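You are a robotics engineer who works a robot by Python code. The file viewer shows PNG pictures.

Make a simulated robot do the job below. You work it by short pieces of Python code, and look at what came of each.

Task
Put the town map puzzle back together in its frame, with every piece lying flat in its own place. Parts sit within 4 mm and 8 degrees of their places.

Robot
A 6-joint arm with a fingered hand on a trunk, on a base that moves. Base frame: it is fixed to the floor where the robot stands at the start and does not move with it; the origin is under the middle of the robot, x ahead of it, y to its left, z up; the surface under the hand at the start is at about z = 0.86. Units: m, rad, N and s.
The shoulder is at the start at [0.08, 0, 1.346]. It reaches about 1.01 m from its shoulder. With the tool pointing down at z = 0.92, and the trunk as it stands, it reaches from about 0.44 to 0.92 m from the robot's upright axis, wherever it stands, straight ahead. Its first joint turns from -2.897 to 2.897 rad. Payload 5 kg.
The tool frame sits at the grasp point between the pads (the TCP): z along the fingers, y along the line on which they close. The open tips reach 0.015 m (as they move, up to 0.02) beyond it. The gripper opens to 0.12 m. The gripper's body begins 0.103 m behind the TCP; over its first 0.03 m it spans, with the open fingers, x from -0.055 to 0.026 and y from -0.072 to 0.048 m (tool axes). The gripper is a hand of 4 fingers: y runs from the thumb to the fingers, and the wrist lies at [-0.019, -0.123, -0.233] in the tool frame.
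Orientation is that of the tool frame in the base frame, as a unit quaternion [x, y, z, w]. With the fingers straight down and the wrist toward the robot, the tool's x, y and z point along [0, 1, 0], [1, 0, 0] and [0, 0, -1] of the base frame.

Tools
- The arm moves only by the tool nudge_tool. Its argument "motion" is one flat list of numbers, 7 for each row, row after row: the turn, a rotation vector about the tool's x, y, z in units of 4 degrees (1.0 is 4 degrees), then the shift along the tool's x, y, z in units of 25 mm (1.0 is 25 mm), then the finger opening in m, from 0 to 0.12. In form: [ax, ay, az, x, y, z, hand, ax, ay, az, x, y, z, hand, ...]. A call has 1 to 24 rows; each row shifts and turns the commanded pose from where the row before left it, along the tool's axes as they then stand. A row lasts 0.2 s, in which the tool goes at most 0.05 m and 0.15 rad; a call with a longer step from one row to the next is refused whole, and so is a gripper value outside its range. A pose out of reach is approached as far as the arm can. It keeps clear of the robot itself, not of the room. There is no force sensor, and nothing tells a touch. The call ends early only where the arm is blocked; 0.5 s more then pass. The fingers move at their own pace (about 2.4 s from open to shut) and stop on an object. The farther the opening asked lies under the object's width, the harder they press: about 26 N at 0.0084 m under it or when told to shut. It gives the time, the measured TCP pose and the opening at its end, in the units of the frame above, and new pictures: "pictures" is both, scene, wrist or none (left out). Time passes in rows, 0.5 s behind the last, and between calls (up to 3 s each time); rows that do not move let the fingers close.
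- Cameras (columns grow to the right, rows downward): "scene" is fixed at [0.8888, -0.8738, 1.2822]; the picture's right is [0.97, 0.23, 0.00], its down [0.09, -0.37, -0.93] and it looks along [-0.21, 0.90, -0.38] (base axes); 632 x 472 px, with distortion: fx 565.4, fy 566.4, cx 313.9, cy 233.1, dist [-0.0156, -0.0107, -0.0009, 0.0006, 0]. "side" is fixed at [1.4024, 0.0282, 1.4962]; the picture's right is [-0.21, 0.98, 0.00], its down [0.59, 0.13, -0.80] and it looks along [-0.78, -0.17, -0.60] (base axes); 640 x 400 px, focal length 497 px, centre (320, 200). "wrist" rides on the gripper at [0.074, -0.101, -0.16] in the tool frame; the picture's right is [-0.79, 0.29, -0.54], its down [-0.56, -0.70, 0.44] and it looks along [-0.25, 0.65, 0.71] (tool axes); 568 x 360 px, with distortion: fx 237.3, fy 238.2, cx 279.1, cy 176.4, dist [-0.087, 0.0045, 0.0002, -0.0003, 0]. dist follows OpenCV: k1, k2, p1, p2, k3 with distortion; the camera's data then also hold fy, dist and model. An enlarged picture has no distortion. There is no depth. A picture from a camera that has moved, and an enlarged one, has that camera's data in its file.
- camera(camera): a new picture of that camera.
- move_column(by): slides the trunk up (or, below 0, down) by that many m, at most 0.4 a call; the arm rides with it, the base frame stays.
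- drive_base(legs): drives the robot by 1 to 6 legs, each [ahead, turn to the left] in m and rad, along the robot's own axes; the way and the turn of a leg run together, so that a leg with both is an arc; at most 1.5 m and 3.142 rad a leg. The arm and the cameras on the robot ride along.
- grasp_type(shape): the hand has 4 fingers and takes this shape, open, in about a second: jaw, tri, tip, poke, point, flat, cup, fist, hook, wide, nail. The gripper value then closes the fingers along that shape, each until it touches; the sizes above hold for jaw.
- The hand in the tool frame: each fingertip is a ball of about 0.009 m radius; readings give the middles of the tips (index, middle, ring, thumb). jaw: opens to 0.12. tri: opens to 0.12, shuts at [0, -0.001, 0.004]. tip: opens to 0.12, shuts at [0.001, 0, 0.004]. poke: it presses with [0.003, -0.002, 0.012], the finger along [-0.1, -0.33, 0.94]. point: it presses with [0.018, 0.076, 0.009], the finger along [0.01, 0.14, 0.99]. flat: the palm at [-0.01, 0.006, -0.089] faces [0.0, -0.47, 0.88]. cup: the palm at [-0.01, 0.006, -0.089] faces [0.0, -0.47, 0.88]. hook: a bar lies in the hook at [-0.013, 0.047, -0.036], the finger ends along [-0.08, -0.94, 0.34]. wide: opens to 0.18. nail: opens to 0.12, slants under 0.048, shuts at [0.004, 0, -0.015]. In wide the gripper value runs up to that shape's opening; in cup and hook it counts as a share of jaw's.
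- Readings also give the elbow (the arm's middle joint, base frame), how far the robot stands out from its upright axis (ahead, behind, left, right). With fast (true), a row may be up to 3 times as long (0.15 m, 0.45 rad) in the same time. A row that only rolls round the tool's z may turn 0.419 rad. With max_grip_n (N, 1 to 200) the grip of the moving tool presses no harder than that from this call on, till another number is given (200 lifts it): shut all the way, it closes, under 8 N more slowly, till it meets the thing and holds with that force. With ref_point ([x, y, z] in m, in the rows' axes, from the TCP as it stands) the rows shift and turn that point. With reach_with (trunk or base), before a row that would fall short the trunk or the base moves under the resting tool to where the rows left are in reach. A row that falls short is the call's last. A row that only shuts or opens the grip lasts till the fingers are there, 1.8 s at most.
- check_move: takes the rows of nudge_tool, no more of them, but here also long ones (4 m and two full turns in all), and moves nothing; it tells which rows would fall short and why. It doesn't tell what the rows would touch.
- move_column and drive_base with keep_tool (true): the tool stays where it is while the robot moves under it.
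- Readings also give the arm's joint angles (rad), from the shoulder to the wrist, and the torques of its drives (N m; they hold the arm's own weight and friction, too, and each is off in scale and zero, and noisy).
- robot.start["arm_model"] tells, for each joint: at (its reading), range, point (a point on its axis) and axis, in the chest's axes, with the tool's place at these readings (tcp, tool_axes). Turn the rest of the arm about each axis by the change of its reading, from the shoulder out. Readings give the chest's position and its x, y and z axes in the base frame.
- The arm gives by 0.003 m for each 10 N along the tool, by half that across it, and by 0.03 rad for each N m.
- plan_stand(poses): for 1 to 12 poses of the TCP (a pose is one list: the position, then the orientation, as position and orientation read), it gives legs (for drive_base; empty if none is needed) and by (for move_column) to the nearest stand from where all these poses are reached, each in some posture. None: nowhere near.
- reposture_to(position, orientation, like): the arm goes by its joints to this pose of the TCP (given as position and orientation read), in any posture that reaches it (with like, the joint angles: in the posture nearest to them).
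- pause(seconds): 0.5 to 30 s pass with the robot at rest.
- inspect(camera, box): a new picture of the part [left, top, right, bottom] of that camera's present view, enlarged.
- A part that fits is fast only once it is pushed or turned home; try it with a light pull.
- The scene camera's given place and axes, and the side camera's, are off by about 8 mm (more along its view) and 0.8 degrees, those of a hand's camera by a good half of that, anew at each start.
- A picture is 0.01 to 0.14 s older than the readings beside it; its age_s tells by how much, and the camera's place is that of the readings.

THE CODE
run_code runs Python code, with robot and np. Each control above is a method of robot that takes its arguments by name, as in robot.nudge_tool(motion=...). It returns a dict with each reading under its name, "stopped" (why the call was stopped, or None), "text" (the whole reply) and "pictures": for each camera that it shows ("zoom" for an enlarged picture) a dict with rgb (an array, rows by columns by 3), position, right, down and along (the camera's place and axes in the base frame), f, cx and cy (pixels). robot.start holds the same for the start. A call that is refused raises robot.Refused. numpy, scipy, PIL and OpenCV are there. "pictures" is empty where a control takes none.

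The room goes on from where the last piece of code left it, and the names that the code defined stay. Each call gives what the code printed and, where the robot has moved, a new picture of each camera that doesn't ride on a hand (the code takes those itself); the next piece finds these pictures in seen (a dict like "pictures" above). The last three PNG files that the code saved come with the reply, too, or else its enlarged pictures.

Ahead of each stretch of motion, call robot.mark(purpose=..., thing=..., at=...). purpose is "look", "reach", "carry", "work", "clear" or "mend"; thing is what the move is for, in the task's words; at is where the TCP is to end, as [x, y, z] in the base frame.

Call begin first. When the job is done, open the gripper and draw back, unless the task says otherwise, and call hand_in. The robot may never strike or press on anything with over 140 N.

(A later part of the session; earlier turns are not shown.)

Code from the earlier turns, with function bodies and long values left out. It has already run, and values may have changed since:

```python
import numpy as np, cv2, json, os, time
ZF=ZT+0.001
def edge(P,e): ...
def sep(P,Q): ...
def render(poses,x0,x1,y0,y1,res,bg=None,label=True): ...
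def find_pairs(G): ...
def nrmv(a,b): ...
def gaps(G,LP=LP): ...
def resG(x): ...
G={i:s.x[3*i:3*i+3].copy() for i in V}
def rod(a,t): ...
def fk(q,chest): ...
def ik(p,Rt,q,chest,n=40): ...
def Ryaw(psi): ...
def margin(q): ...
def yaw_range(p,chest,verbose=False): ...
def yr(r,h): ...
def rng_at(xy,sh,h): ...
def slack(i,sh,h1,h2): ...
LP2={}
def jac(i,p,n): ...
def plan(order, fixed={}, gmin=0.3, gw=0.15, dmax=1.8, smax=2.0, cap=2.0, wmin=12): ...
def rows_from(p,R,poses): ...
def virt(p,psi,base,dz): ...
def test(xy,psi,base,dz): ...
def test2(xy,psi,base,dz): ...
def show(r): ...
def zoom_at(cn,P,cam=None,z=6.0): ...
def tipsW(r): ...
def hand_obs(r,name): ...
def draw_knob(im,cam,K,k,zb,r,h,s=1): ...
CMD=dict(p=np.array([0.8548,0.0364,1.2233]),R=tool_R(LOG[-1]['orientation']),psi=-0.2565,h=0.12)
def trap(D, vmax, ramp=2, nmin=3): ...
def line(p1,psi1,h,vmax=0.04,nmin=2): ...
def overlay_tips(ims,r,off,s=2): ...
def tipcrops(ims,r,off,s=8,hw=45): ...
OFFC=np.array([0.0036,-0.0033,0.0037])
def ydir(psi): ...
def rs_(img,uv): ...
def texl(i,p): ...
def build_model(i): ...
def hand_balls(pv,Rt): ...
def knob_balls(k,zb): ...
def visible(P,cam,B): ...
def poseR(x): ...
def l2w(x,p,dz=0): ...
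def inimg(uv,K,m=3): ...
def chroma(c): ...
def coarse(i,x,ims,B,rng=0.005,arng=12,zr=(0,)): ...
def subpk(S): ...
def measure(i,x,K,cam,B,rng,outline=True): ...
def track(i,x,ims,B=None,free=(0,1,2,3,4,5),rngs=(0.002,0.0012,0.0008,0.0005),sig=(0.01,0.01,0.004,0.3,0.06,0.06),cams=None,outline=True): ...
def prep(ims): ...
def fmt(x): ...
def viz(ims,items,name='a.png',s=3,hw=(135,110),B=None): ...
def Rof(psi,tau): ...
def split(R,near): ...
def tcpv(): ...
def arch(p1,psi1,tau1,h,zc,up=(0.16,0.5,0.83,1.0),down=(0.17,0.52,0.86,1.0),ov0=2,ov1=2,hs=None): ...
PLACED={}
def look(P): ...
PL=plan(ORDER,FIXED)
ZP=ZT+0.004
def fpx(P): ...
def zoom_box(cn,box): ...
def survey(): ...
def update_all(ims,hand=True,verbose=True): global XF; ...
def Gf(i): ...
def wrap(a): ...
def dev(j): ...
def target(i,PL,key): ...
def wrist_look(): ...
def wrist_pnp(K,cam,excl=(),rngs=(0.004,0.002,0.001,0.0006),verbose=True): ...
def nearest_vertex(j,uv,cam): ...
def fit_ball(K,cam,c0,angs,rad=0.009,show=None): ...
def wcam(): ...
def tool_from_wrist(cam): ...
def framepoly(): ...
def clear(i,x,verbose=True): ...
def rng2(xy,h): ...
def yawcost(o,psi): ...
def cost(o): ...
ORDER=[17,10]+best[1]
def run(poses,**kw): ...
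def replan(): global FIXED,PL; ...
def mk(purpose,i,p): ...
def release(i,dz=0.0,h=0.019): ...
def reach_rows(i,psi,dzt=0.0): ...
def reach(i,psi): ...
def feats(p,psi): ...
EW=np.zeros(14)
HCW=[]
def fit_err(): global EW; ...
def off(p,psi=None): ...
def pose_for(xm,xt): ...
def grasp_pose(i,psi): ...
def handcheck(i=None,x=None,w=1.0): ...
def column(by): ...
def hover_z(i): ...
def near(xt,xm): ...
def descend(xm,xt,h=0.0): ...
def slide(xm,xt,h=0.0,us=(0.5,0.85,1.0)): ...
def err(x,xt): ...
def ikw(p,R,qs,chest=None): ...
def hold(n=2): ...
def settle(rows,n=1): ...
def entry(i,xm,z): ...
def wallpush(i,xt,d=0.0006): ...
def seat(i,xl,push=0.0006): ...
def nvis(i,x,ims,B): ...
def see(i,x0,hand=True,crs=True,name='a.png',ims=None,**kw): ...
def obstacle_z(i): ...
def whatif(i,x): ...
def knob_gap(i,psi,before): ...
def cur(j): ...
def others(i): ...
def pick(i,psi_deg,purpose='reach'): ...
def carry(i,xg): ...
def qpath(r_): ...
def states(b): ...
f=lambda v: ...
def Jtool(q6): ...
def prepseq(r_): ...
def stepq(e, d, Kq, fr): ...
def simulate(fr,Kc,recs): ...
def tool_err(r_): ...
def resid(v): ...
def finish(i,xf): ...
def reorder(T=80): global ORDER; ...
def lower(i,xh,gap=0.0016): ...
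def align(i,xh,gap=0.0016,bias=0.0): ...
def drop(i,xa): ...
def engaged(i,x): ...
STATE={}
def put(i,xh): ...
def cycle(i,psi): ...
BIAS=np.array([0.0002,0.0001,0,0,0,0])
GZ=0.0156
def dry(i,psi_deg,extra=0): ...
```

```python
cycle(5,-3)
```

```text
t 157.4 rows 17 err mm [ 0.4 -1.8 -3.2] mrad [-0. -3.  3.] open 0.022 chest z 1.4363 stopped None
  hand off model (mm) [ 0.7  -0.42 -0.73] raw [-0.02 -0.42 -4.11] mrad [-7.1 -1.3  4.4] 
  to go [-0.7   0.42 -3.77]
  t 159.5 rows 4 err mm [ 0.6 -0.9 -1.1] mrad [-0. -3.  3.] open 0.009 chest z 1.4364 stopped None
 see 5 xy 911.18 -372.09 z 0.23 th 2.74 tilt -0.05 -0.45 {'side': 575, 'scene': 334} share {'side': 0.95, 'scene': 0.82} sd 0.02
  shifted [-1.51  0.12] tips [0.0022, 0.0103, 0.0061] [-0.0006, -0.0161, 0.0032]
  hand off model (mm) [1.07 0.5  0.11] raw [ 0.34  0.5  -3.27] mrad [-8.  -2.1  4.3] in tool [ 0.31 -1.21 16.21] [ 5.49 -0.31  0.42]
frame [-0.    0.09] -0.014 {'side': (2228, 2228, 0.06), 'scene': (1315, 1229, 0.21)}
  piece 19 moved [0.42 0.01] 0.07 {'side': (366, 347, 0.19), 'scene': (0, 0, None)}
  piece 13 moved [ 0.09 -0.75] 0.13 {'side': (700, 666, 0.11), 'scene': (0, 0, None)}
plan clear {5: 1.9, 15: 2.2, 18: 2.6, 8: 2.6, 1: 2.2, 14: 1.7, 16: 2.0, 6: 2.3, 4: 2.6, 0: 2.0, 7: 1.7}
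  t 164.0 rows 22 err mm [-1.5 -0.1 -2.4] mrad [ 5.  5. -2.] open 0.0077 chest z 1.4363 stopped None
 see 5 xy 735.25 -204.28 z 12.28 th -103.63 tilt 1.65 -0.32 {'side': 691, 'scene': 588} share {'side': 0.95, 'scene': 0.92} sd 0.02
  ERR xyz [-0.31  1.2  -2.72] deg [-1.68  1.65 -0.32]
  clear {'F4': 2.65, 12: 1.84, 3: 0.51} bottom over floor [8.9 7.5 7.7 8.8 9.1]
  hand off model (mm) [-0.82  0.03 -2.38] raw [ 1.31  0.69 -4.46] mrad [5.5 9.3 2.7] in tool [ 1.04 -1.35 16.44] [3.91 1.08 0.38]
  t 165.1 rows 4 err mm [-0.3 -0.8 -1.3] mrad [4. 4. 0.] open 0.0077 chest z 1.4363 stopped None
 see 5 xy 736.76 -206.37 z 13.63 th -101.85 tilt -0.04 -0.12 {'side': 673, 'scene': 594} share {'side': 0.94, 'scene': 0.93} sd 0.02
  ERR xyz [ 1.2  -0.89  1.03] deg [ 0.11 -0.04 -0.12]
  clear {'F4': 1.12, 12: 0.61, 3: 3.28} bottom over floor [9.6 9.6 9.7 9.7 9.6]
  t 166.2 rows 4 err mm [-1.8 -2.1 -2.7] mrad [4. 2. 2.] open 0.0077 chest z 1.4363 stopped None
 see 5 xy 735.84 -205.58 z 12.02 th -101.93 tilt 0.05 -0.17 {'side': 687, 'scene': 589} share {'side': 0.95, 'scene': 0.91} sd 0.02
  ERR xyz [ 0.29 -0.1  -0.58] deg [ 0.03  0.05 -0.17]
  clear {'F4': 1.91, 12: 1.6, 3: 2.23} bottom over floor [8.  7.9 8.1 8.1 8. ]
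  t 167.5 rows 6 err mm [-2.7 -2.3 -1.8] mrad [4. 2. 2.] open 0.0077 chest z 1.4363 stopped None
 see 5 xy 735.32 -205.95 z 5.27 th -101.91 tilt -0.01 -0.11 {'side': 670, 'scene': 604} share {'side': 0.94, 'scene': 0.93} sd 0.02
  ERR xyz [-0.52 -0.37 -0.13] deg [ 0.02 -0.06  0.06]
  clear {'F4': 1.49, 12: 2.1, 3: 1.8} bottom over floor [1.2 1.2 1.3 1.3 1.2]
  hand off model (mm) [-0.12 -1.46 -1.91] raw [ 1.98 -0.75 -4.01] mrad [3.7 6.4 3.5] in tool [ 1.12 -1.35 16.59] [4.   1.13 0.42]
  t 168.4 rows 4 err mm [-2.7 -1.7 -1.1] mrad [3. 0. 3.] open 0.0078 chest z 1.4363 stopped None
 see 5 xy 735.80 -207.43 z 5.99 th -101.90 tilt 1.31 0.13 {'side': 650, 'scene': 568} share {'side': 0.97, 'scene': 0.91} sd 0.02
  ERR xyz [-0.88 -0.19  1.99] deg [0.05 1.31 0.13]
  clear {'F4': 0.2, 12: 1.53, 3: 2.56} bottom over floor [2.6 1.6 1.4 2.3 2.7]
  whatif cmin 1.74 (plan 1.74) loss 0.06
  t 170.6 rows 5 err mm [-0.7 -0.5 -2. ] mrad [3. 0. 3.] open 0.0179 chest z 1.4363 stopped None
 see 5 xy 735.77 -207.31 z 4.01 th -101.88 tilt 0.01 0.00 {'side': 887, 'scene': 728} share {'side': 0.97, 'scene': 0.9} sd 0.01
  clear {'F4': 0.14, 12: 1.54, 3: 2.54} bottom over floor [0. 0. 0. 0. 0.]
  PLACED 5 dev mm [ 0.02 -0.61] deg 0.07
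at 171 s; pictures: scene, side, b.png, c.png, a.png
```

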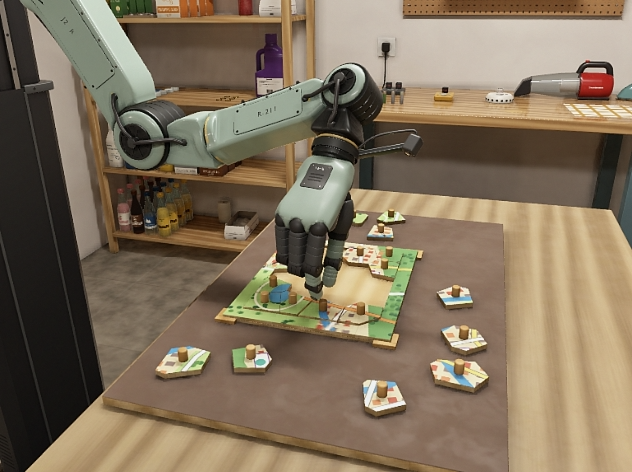

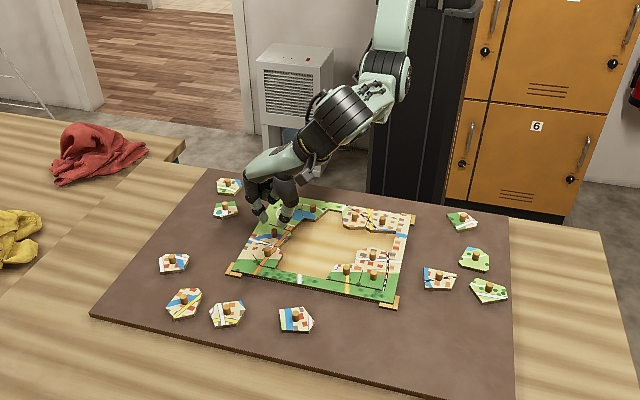

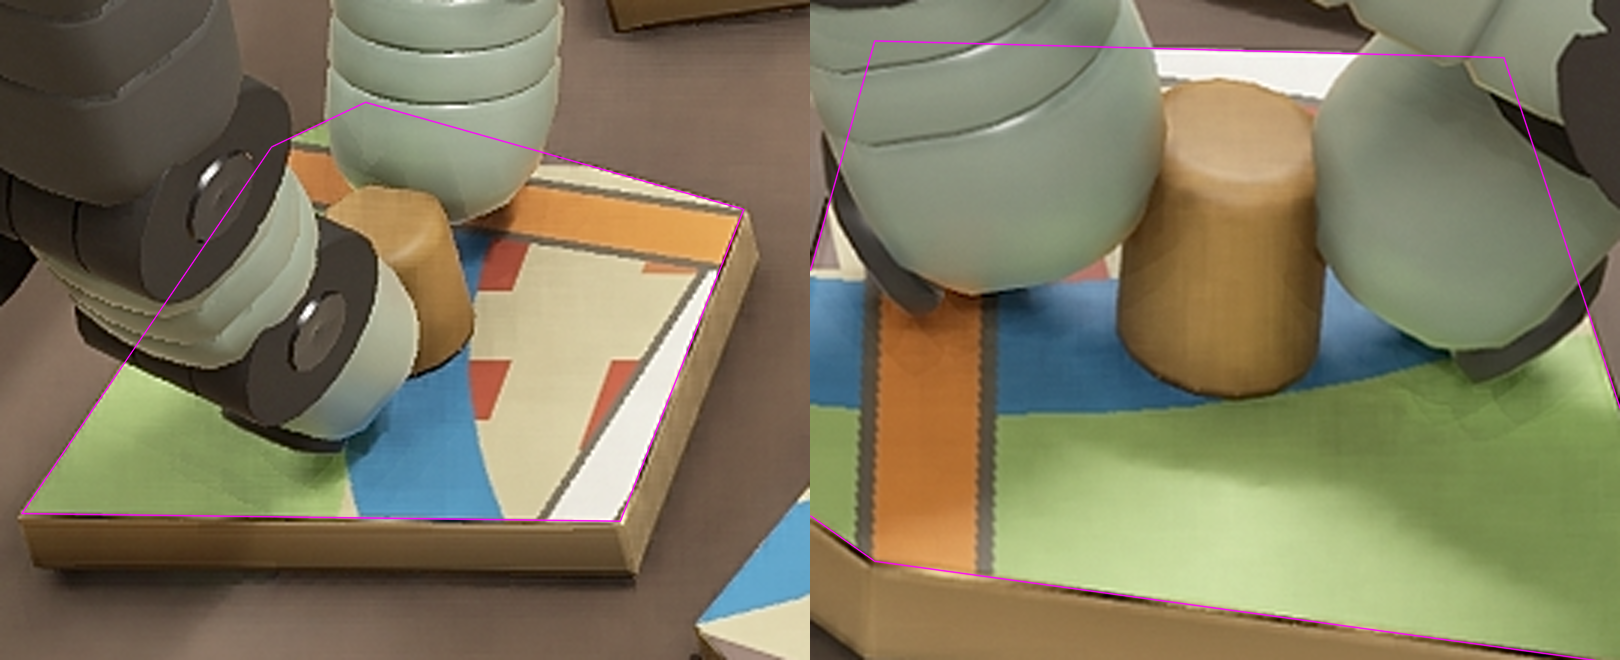

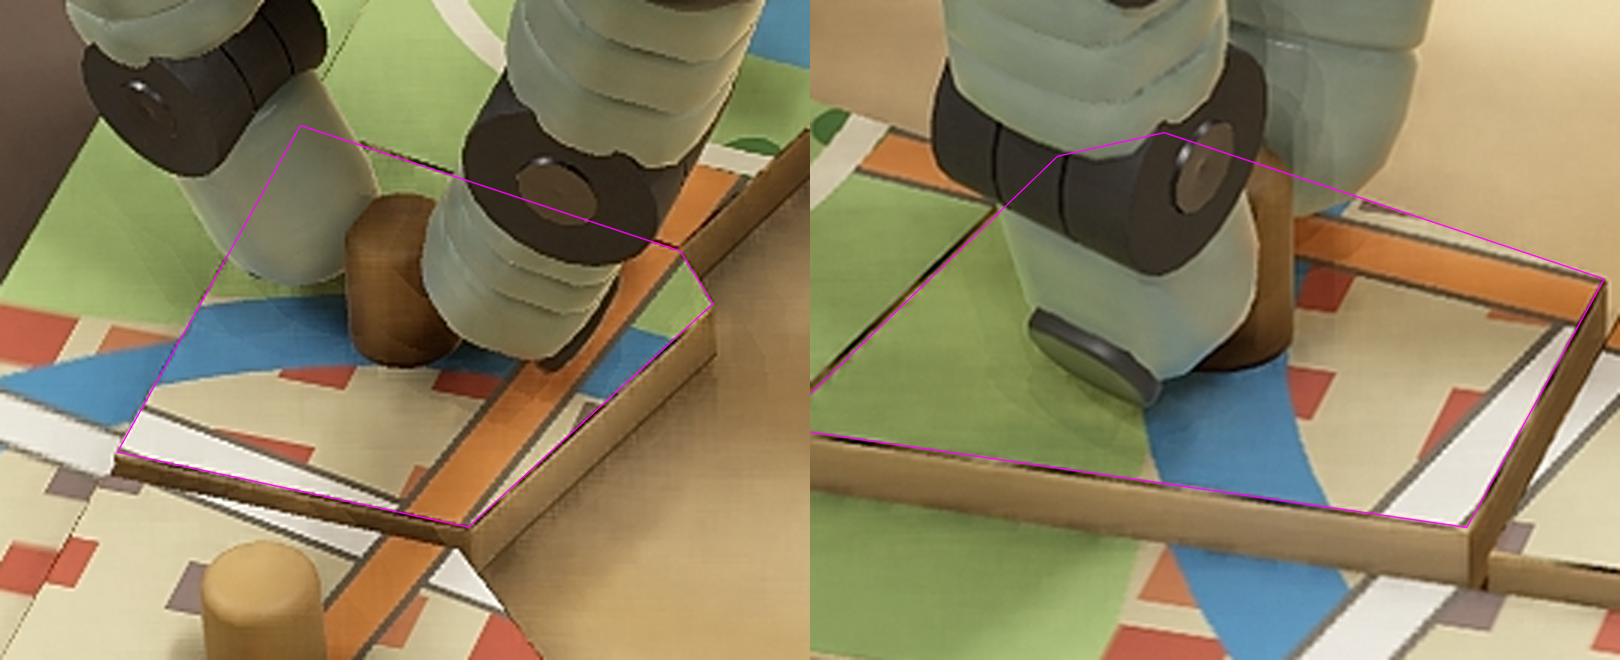

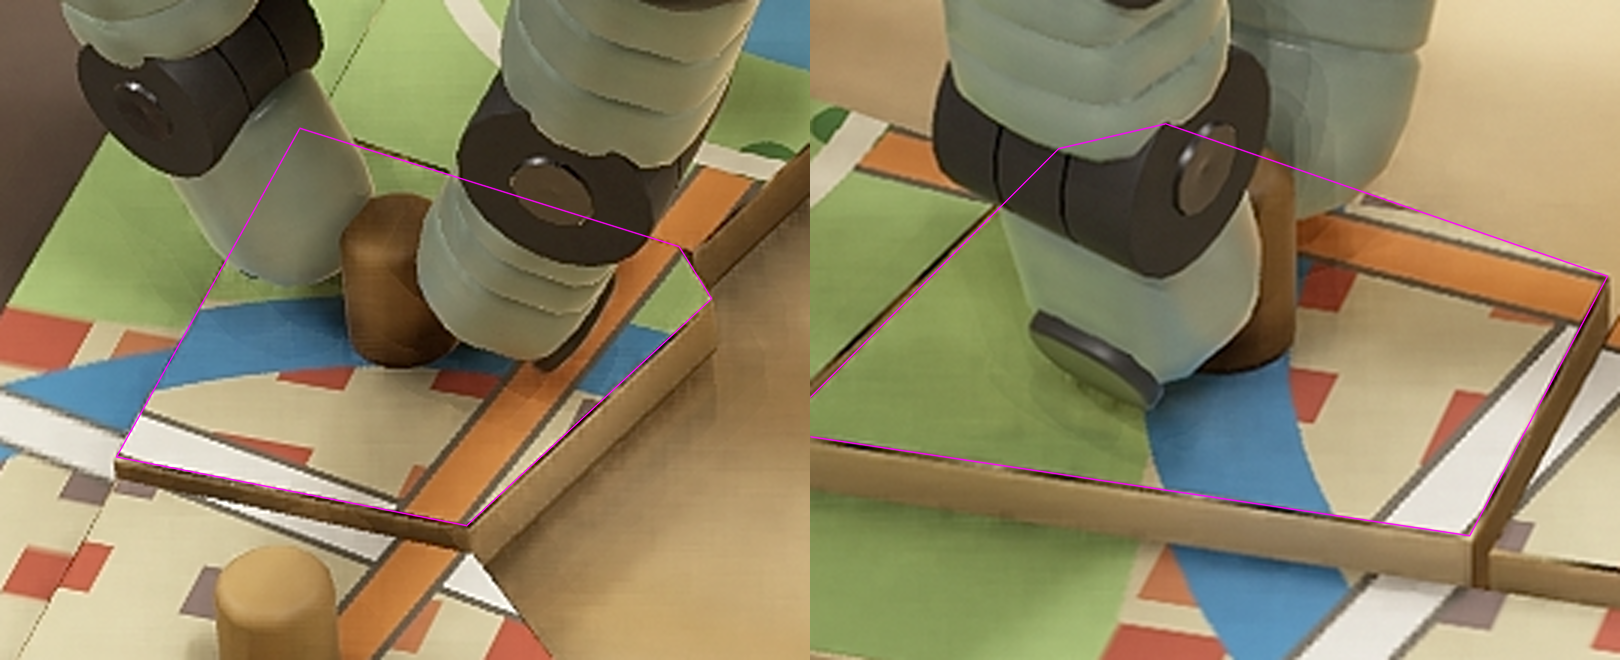

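```python
k0=[k for k,h in enumerate(HCW) if abs(h[0][0]-0.863)<0.002 and abs(h[0][1]-0.159)<0.002][0]
HCW=[(p,a,e-([0,0,0.0013] if k<k0 else 0*e),w*(0.6 if k<k0 else 1)) for k,(p,a,e,w) in enumerate(HCW)]; fit_err(); print((EW*1e3).round(2))
print('resid',np.sqrt(np.mean([(e-feats(p,a)@EW)**2 for p,a,e,w in HCW],0))*1e3)
def damp(xh,xt,xref,g):
    y=xt.copy(); y[:3]+=(1-g)*(xh[:3]-xref[:3]); return y
def lower(i,xh,gap=0.0016):
    xt=entry(i,xh,ZP+gap); run(settle(descend(xh,damp(xh,xt,entry(i,xh,hover_z(i)),0.8))))
    xl,info,_=see(i,xt,crs=False,name='c.png'); err(xl,xt); clear(i,xl); assert info['ok'][2]>0.5; return xl
def align(i,xh,gap=0.0016,bias=0.0):
    xt=entry(i,xh,obstacle_z(i)+gap); y=damp(xh,xt,entry(i,xh,hover_z(i)),0.75) if bias else damp(xh,xt,xt,0.9)
    run(settle(slide(xh,y,us=(0.4,0.8,1.0))))
    xa,info,_=see(i,xt,crs=False,name='c.png'); err(xa,xt); c=clear(i,xa); assert info['ok'][2]>0.5
    return xa,min(list(c.values())+[5])
cycle(15,-62)
```

```text
[ 0.82 -0.05 -2.99 -1.06  0.82  0.13  0.14 -0.75  0.21 -0.17  0.4   0.16  0.3   0.  ]
resid [0.96812068 0.52851405 0.6701589 ]
  t 174.1 rows 17 err mm [-1.4 -0.  -0.1] mrad [1. 4. 0.] open 0.0198 chest z 1.4363 stopped None
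  hand off model (mm) [ 0.09 -0.4  -0.58] raw [ 1.35  1.01 -3.32] mrad [-6.8 10.7  1. ] 
  to go [-0.09  0.4  -3.92]
  t 176.1 rows 4 err mm [-1.4 -2.  -1.3] mrad [1. 4. 0.] open 0.0086 chest z 1.4363 stopped None
 see 15 xy 787.27 179.30 z 0.80 th 5.20 tilt 0.10 -0.52 {'side': 578, 'scene': 504} share {'side': 0.94, 'scene': 0.94} sd 0.02
  shifted [-0.04  0.62] tips [0.0027, 0.0111, 0.0049] [0.0007, -0.0146, 0.0025]
  hand off model (mm) [-0.06 -1.52 -0.51] raw [ 1.2  -0.11 -3.26] mrad [-7.5  9.6  2.1] in tool [ 2.12 -0.79 14.84] [67.07 -0.03  1.19]
frame [-0.02  0.09] -0.009 {'side': (2229, 2229, 0.07), 'scene': (2139, 2037, 0.19)}
plan clear {15: 2.2, 18: 2.6, 8: 2.6, 1: 2.2, 14: 1.7, 16: 1.9, 6: 2.3, 4: 2.6, 0: 2.0, 7: 1.7}
  t 179.8 rows 18 err mm [-2.1 -1.1 -2.6] mrad [ 2.  3. -3.] open 0.0076 chest z 1.4363 stopped None
 see 15 xy 661.91 -114.27 z 13.30 th 78.50 tilt 0.81 -0.53 {'side': 449, 'scene': 418} share {'side': 0.96, 'scene': 0.89} sd 0.03
  ERR xyz [-2.16  0.82 -1.7 ] deg [-1.5   0.81 -0.53]
  clear {'F3': 2.44, 9: 1.55, 11: 0.41} bottom over floor [9.4 9.8 9.3 8.9 9. ]
  hand off model (mm) [-0.98 -0.38 -1.13] raw [-1.44  0.43 -3.96] mrad [-3.2 -1.6 -2.3] in tool [ 2.67 -0.35 15.92] [65.83 -0.8   1.38]
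  t 180.7 rows 4 err mm [-0.9 -1.7 -2.4] mrad [ 7. -2. -3.] open 0.0076 chest z 1.4363 stopped None
 see 15 xy 664.19 -115.48 z 12.68 th 80.05 tilt 0.11 -0.12 {'side': 455, 'scene': 427} share {'side': 0.96, 'scene': 0.9} sd 0.02
  ERR xyz [ 0.12 -0.39  0.08] deg [ 0.04  0.11 -0.12]
  clear {'F3': 4.99, 9: 1.89, 11: 2.55} bottom over floor [8.7 8.8 8.7 8.6 8.7]
  t 182.0 rows 6 err mm [-1.1 -2.8 -1.7] mrad [ 7. -2. -4.] open 0.0076 chest z 1.4363 stopped None
 see 15 xy 664.76 -115.59 z 5.38 th 80.04 tilt 0.10 -0.09 {'side': 468, 'scene': 407} share {'side': 0.97, 'scene': 0.93} sd 0.03
  ERR xyz [ 0.57 -0.11 -0.02] deg [-0.   -0.    0.03]
  clear {9: 2.02, 11: 2.81} bottom over floor [1.4 1.5 1.4 1.3 1.4]
  hand off model (mm) [ 0.27 -1.21 -0.84] raw [-0.21 -0.44 -3.66] mrad [ 0.6 -5.2 -2.2] in tool [ 2.7  -0.42 15.72] [65.86 -0.67  1.29]
  t 183.2 rows 4 err mm [-2.4 -0.7 -0.2] mrad [ 9. -3. -4.] open 0.0076 chest z 1.4364 stopped None
 see 15 xy 659.41 -113.79 z 4.79 th 80.03 tilt -1.05 -0.99 {'side': 436, 'scene': 381} share {'side': 0.92, 'scene': 0.89} sd 0.03
  ERR xyz [-0.16  0.48  0.79] deg [ 0.02 -1.05 -0.99]
  clear {'F3': 0.25, 9: 1.35, 11: -0.16} bottom over floor [1.5 0.6 0.  0.4 1.5]
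  whatif cmin 1.73 (plan 1.73) loss -0.11
  t 185.3 rows 5 err mm [ 0.5  0.1 -0.1] mrad [ 9. -3. -4.] open 0.0189 chest z 1.4363 stopped None
 see 15 xy 659.43 -113.91 z 4.03 th 80.00 tilt -0.02 -0.00 {'side': 832, 'scene': 799} share {'side': 0.96, 'scene': 0.95} sd 0.02
  clear {'F3': 0.14, 9: 1.3, 11: -0.19} bottom over floor [0. 0. 0. 0. 0.]
  PLACED 15 dev mm [-0.58  1.25] deg -0.01
at 185 s; pictures: scene, side, b.png, c.png, a.png
```

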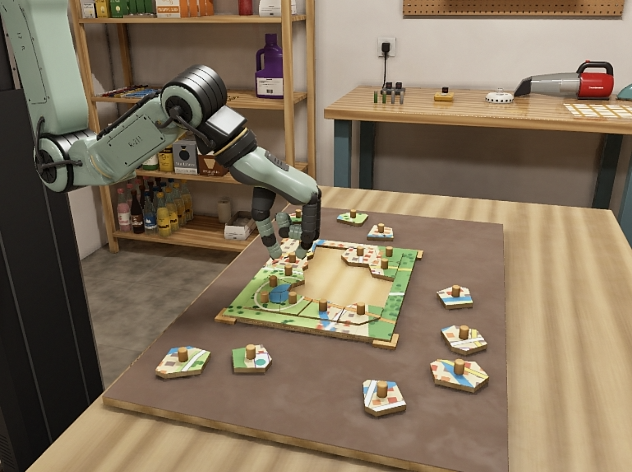

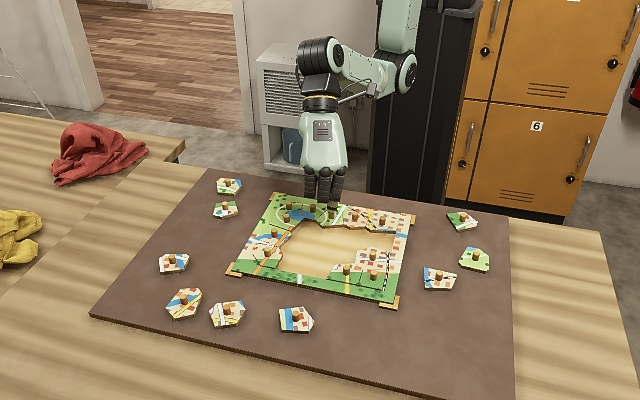

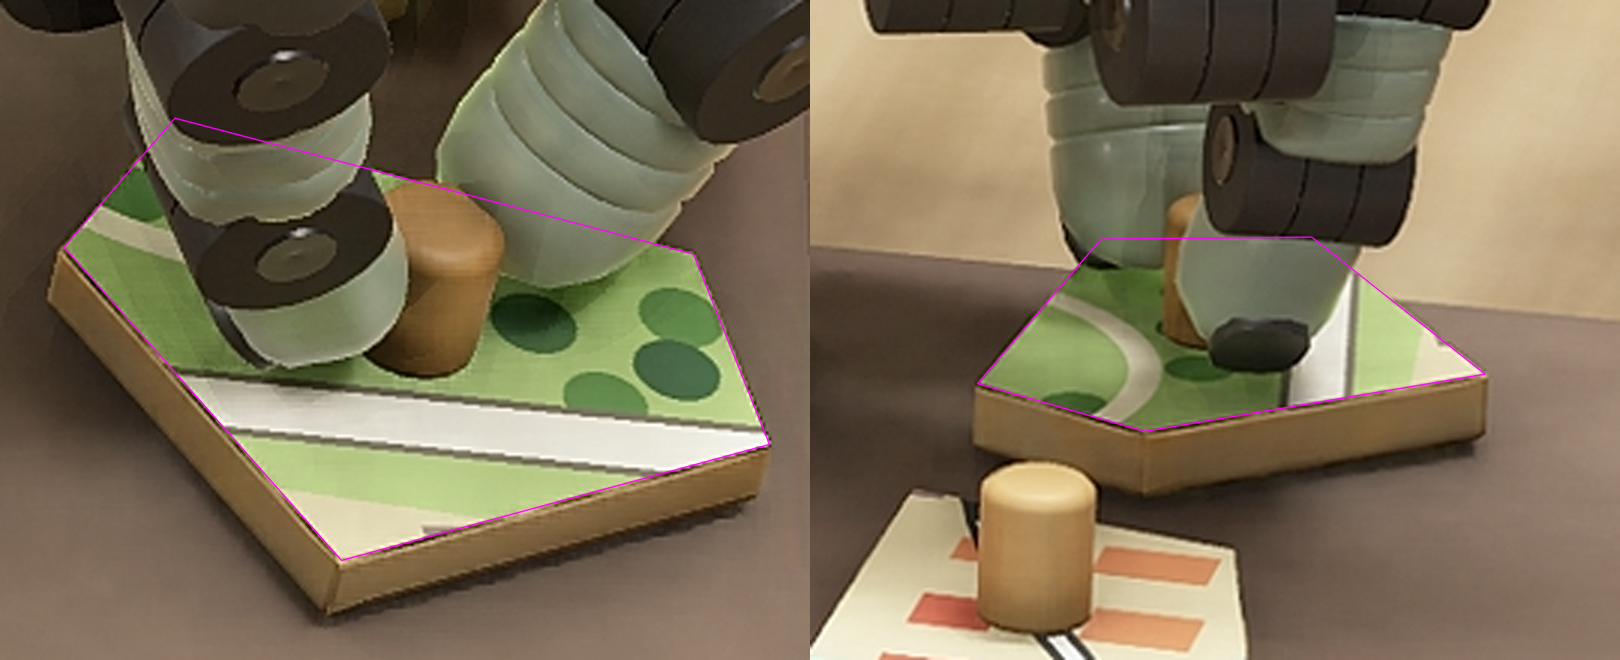

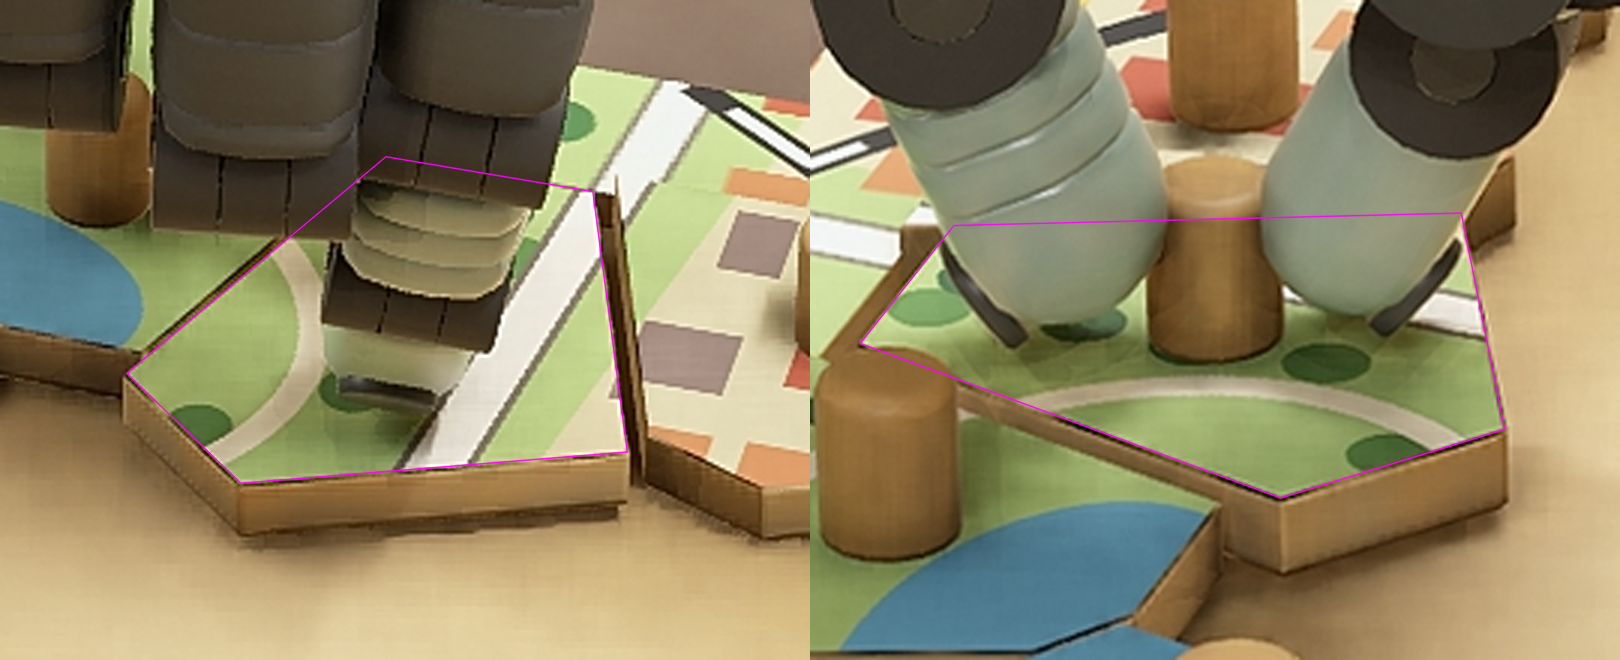

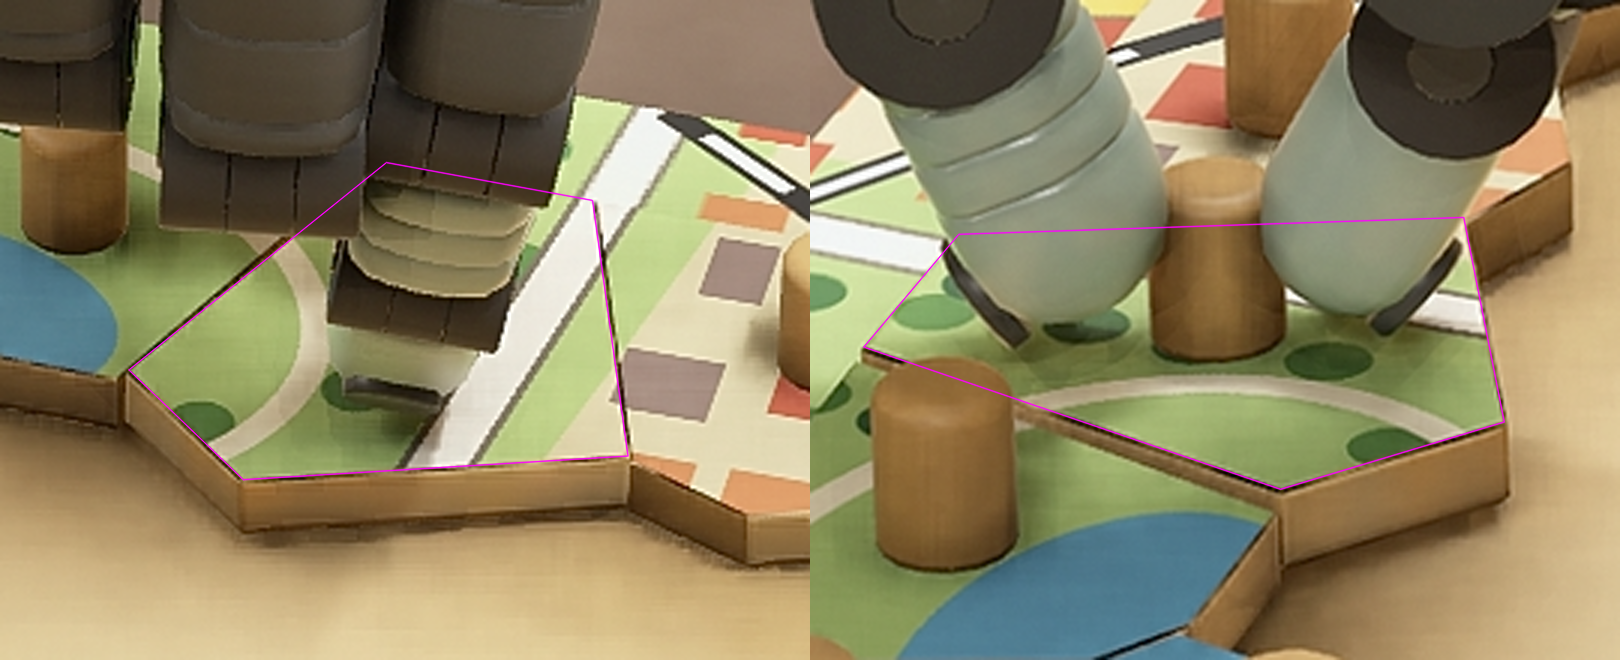

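```python
import inspect as _ins
print(ORDER, list(PLACED.keys()))
print(dry(18,-10))
```

```text
[17, 10, 9, 19, 11, 13, 12, 3, 2, 5, 15, 18, 8, 1, 14, 16, 6, 4, 0, 7] [17, 10, 9, 19, 11, 13, 12, 3, 2, 5, 15]
every row is in reach
at 185 s; pictures: scene, side
```

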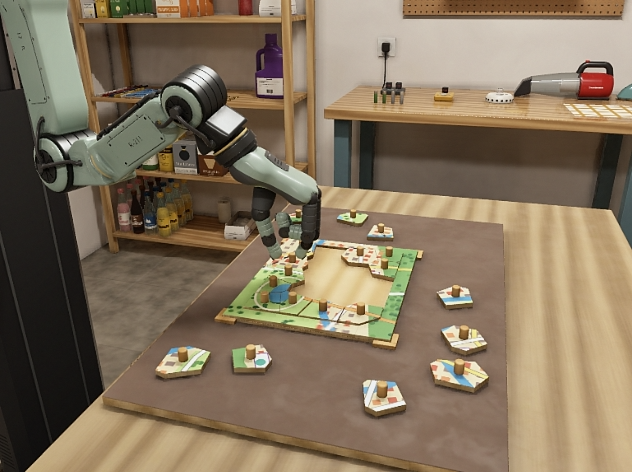

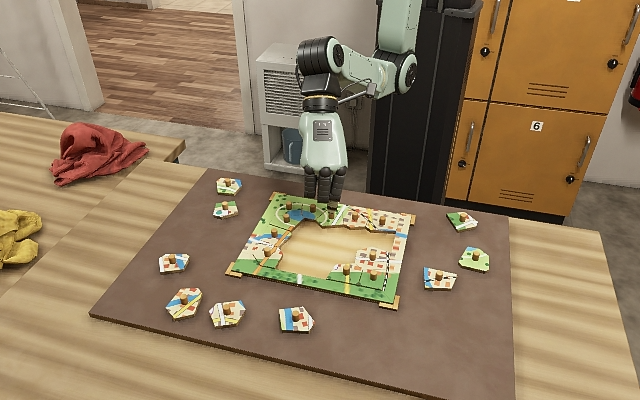

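```python
cycle(18,-10)
```

```text
t 188.5 rows 14 err mm [-1.3 -1.5 -2.1] mrad [2. 1. 3.] open 0.0215 chest z 1.4363 stopped None
  hand off model (mm) [ 0.23 -1.24 -2.04] raw [ 0.19  0.25 -4.71] mrad [ 0.8 -5.7  5.4] 
  to go [-0.23  1.24 -2.46]
  t 190.1 rows 4 err mm [-1.7 -2.2 -2.9] mrad [2. 1. 3.] open 0.007 chest z 1.4363 stopped None
 see 18 xy 607.88 138.07 z 0.63 th 2.06 tilt -0.01 0.96 {'side': 905, 'scene': 516} share {'side': 0.88, 'scene': 0.77} sd 0.02
  shifted [-0.62  0.59] tips [0.0023, 0.0123, 0.0046] [0.0003, -0.0137, 0.003]
  hand off model (mm) [-0.19 -2.   -1.82] raw [-0.23 -0.5  -4.49] mrad [-1.1 -2.1  4.6] in tool [ 2.54  0.25 15.19] [11.8   1.07 -0.13]
frame [-0.04  0.09] -0.01 {'side': (2227, 2227, 0.07), 'scene': (2139, 2036, 0.19)}
  piece 11 moved [-0.21  0.77] 0.4 {'side': (791, 782, 0.1), 'scene': (623, 610, 0.14)}
plan clear {18: 2.6, 8: 2.6, 1: 2.2, 14: 1.7, 16: 2.0, 6: 2.3, 4: 2.6, 0: 2.0, 7: 1.7}
  t 193.6 rows 17 err mm [-0.5 -1.7 -1.5] mrad [ 0.  3. -3.] open 0.0066 chest z 1.4363 stopped None
 see 18 xy 793.47 -152.90 z 16.26 th 61.56 tilt -2.50 2.03 {'side': 396, 'scene': 442} share {'side': 0.85, 'scene': 0.78} sd 0.03
  ERR xyz [-1.49 -0.02  1.26] deg [-0.55 -2.5   2.03]
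  clear {'F1': 4.2, 12: 1.88} bottom over floor [10.4 11.9 12.6 13.9 12.8]
  hand off model (mm) [ 0.26 -0.99  0.54] raw [-0.29 -1.54 -2.33] mrad [ 1.5 -0.9 -1.7] in tool [ 2.5   0.03 16.29] [11.62  4.27 -0.26]
  t 195.3 rows 8 err mm [-0.8 -2.2 -1. ] mrad [ 8.  2. -4.] open 0.0066 chest z 1.4363 stopped None
 see 18 xy 793.99 -152.64 z 5.05 th 62.16 tilt 0.15 -0.05 {'side': 438, 'scene': 438} share {'side': 0.85, 'scene': 0.79} sd 0.02
  ERR xyz [-0.96  0.24 -0.55] deg [ 0.05  0.15 -0.05]
  clear {'F1': 3.65, 12: 2.77} bottom over floor [1.1 1.1 1.1 1.  1. ]
  hand off model (mm) [-0.53 -0.76 -0.61] raw [-1.08 -1.32 -3.49] mrad [ 4.8 -2.6 -2. ] in tool [ 2.4   0.07 15.98] [11.68  4.33 -0.24]
  t 196.2 rows 4 err mm [-0.6 -1.  -2.2] mrad [-1. -1. -2.] open 0.0067 chest z 1.4363 stopped None
 see 18 xy 797.58 -155.02 z 4.01 th 61.92 tilt -0.07 -0.01 {'side': 433, 'scene': 392} share {'side': 0.8, 'scene': 0.69} sd 0.02
  ERR xyz [0.37 0.54 0.01] deg [-0.19 -0.07 -0.01]
  clear {'F1': -0.13, 12: 0.7} bottom over floor [-0. -0. -0.  0.  0.]
  whatif cmin 1.73 (plan 1.73) loss 0.36
  t 198.5 rows 4 err mm [-0.8 -1.5 -2.3] mrad [-1. -1. -2.] open 0.017 chest z 1.4363 stopped None
 see 18 xy 797.59 -155.03 z 4.04 th 61.89 tilt 0.02 -0.02 {'side': 923, 'scene': 928} share {'side': 0.8, 'scene': 0.78} sd 0.01
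  clear {'F1': -0.15, 12: 0.69} bottom over floor [0.1 0.  0.  0.  0. ]
  PLACED 18 dev mm [ 0.83 -0.21] deg -0.22
at 199 s; pictures: scene, side, b.png, c.png, a.png
```

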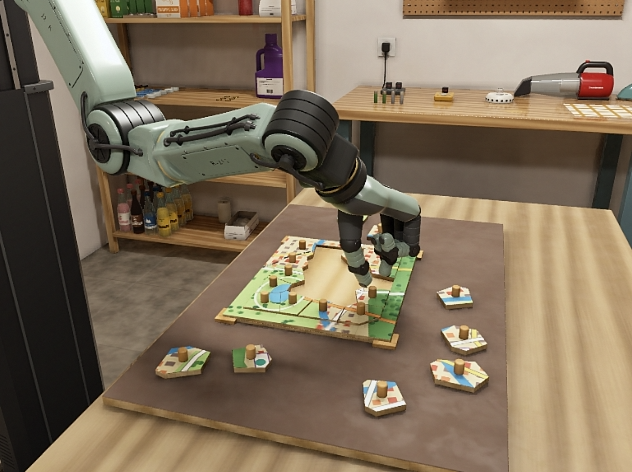

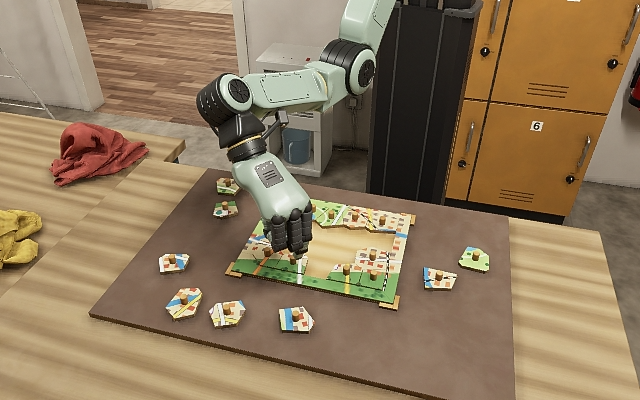

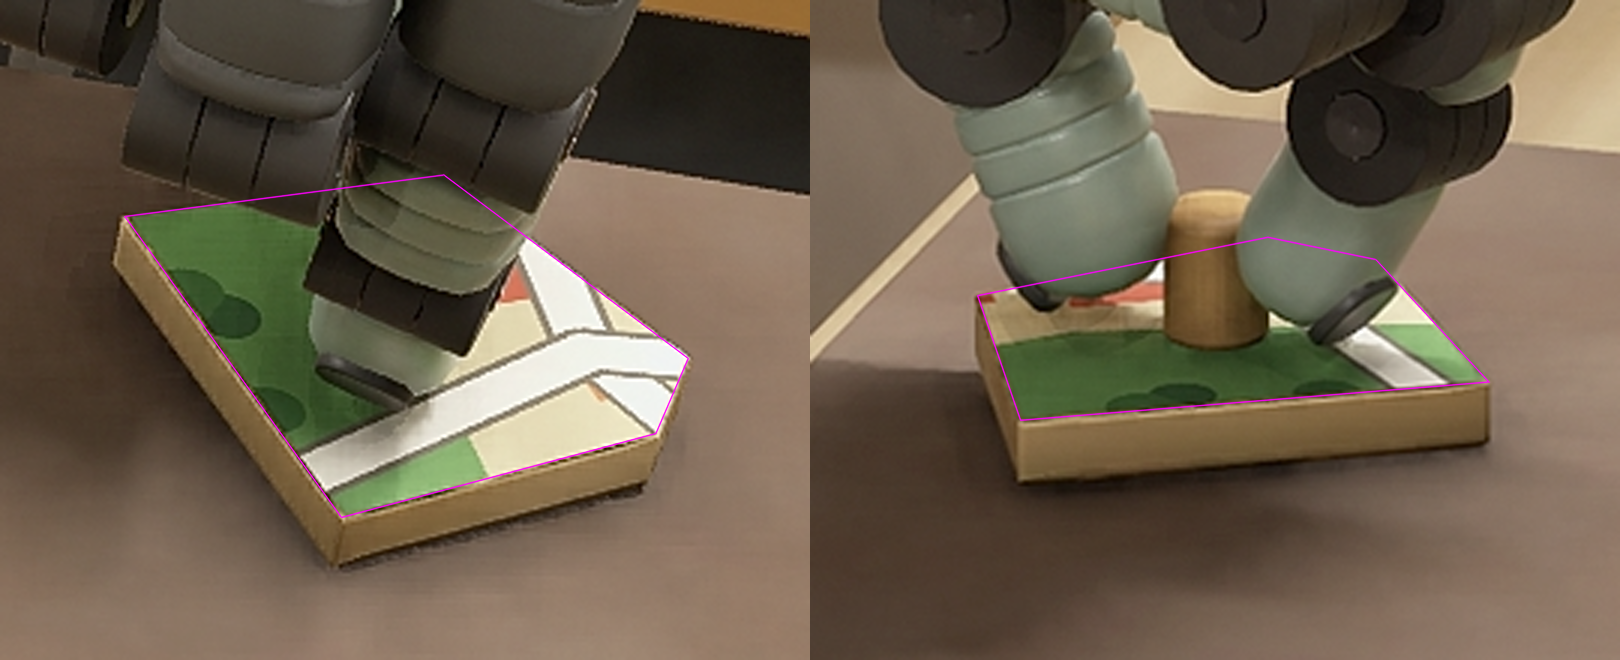

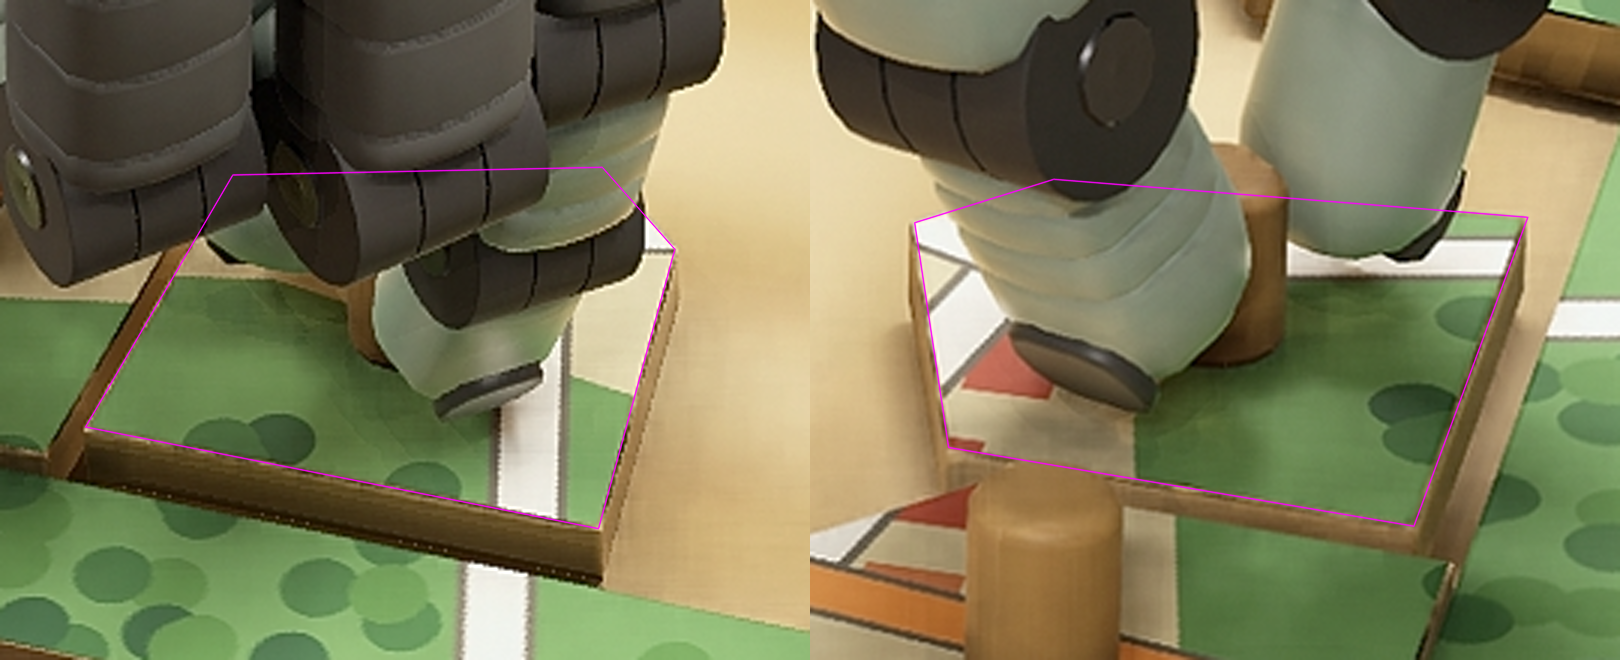

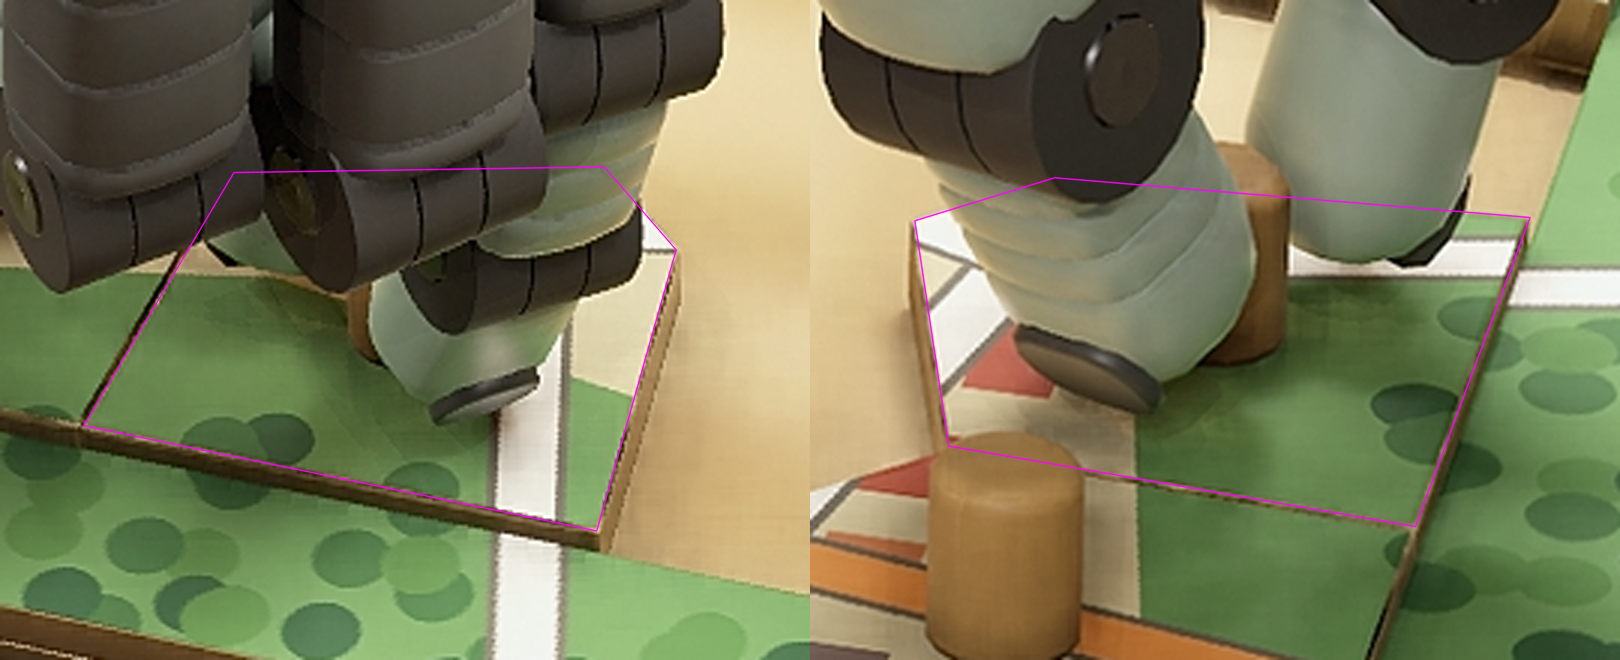

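```python
print(dry(8,40))
cycle(8,40)
```

```text
every row is in reach
  t 200.9 rows 11 err mm [ 0.2 -3.2 -2.4] mrad [ 4. -2. -1.] open 0.0222 chest z 1.4363 stopped None
  hand off model (mm) [-0.72 -1.66 -0.7 ] raw [-1.11 -2.25 -3.36] mrad [ 2.8 -7.8  1.4] 
  to go [ 0.72  1.66 -3.8 ]
  t 203.0 rows 4 err mm [-1.1 -3.4 -1.2] mrad [ 7. -3. -1.] open 0.0086 chest z 1.4363 stopped None
 see 8 xy 914.71 -118.73 z 0.14 th 0.49 tilt -0.07 0.43 {'side': 286, 'scene': 397} share {'side': 0.94, 'scene': 0.86} sd 0.02
  shifted [0.04 0.84] tips [0.0018, 0.0143, 0.005] [-0.0003, -0.0141, 0.0028]
  hand off model (mm) [-1.36 -1.56 -0.66] raw [-1.75 -2.15 -3.32] mrad [ 2.7 -8.2  1.4] in tool [ 1.34  1.99 15.52] [-39.59   0.83   0.41]
frame [-0.04  0.11] -0.009 {'side': (1305, 1303, 0.09), 'scene': (2137, 2044, 0.17)}
plan clear {8: 2.6, 1: 1.9, 14: 1.7, 16: 1.9, 6: 2.3, 4: 2.6, 0: 1.8, 7: 1.7}
  t 207.9 rows 24 err mm [-1.7 -1.6 -2.5] mrad [ 3.  3. -0.] open 0.0085 chest z 1.4363 stopped None
 see 8 xy 750.41 -163.66 z 15.84 th -120.20 tilt 2.13 0.95 {'side': 502, 'scene': 674} share {'side': 0.91, 'scene': 0.96} sd 0.02
  ERR xyz [ 0.52 -2.35  0.84] deg [0.23 2.13 0.95]
  clear {12: 1.54, 5: 0.81, 18: 2.63} bottom over floor [11.8 10.6 10.8 12.3 13.2]
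  hand off model (mm) [-0.03 -0.95 -0.01] raw [ 1.28 -0.17 -3.68] mrad [0.5 4.9 3. ] in tool [ 1.36  1.58 15.3 ] [-39.43   2.55  -0.1 ]
  t 209.6 rows 8 err mm [-0.6 -0.6 -0.8] mrad [ 3. -2. -4.] open 0.0085 chest z 1.4363 stopped None
 see 8 xy 750.97 -161.61 z 5.52 th -120.54 tilt 0.12 -0.29 {'side': 530, 'scene': 674} share {'side': 0.92, 'scene': 0.98} sd 0.02
  ERR xyz [ 1.08 -0.3  -0.08] deg [-0.11  0.12 -0.29]
  clear {12: 2.35, 5: 2.7, 18: 1.64} bottom over floor [1.4 1.5 1.6 1.6 1.5]
  hand off model (mm) [ 0.83 -0.83 -0.  ] raw [ 2.14 -0.05 -3.67] mrad [0.1 5.1 0.4] in tool [ 1.48  1.53 15.52] [-39.43   2.65   0.21]
  t 210.5 rows 4 err mm [-1.4 -0.1 -1.6] mrad [ 5. -7. -6.] open 0.0085 chest z 1.4363 stopped None
 see 8 xy 751.52 -161.40 z 4.10 th -120.54 tilt 0.07 -0.12 {'side': 538, 'scene': 658} share {'side': 0.95, 'scene': 0.97} sd 0.02
  ERR xyz [-0.84  1.9   0.1 ] deg [-0.12  0.07 -0.12]
  clear {12: 2.14, 5: 3.08, 18: 1.08} bottom over floor [0.  0.1 0.1 0.2 0.1]
  whatif cmin 0.90 (plan 1.73) loss 1.39
  t 211.6 rows 4 err mm [-2.3 -1.  -2.5] mrad [ 6.  3. -4.] open 0.0084 chest z 1.4363 stopped None
 see 8 xy 751.62 -164.17 z 4.63 th -120.52 tilt 0.11 0.46 {'side': 519, 'scene': 655} share {'side': 0.92, 'scene': 0.96} sd 0.02
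  ERR xyz [-0.74 -0.88  0.63] deg [-0.09  0.11  0.46]
  clear {12: 0.09, 5: 0.53, 18: 1.69} bottom over floor [0.8 0.5 0.4 0.5 0.8]
  t 213.7 rows 4 err mm [-0.9 -1.2 -2. ] mrad [ 6.  3. -4.] open 0.0181 chest z 1.4363 stopped None
 see 8 xy 751.81 -163.77 z 4.01 th -121.40 tilt -0.02 -0.01 {'side': 773, 'scene': 740} share {'side': 0.93, 'scene': 0.95} sd 0.02
  clear {12: 0.07, 5: 0.64, 18: 1.19} bottom over floor [0. 0. 0. 0. 0.]
  PLACED 8 dev mm [ 0.66 -0.86] deg -0.97
at 214 s; pictures: scene, side, b.png, c.png, a.png
```

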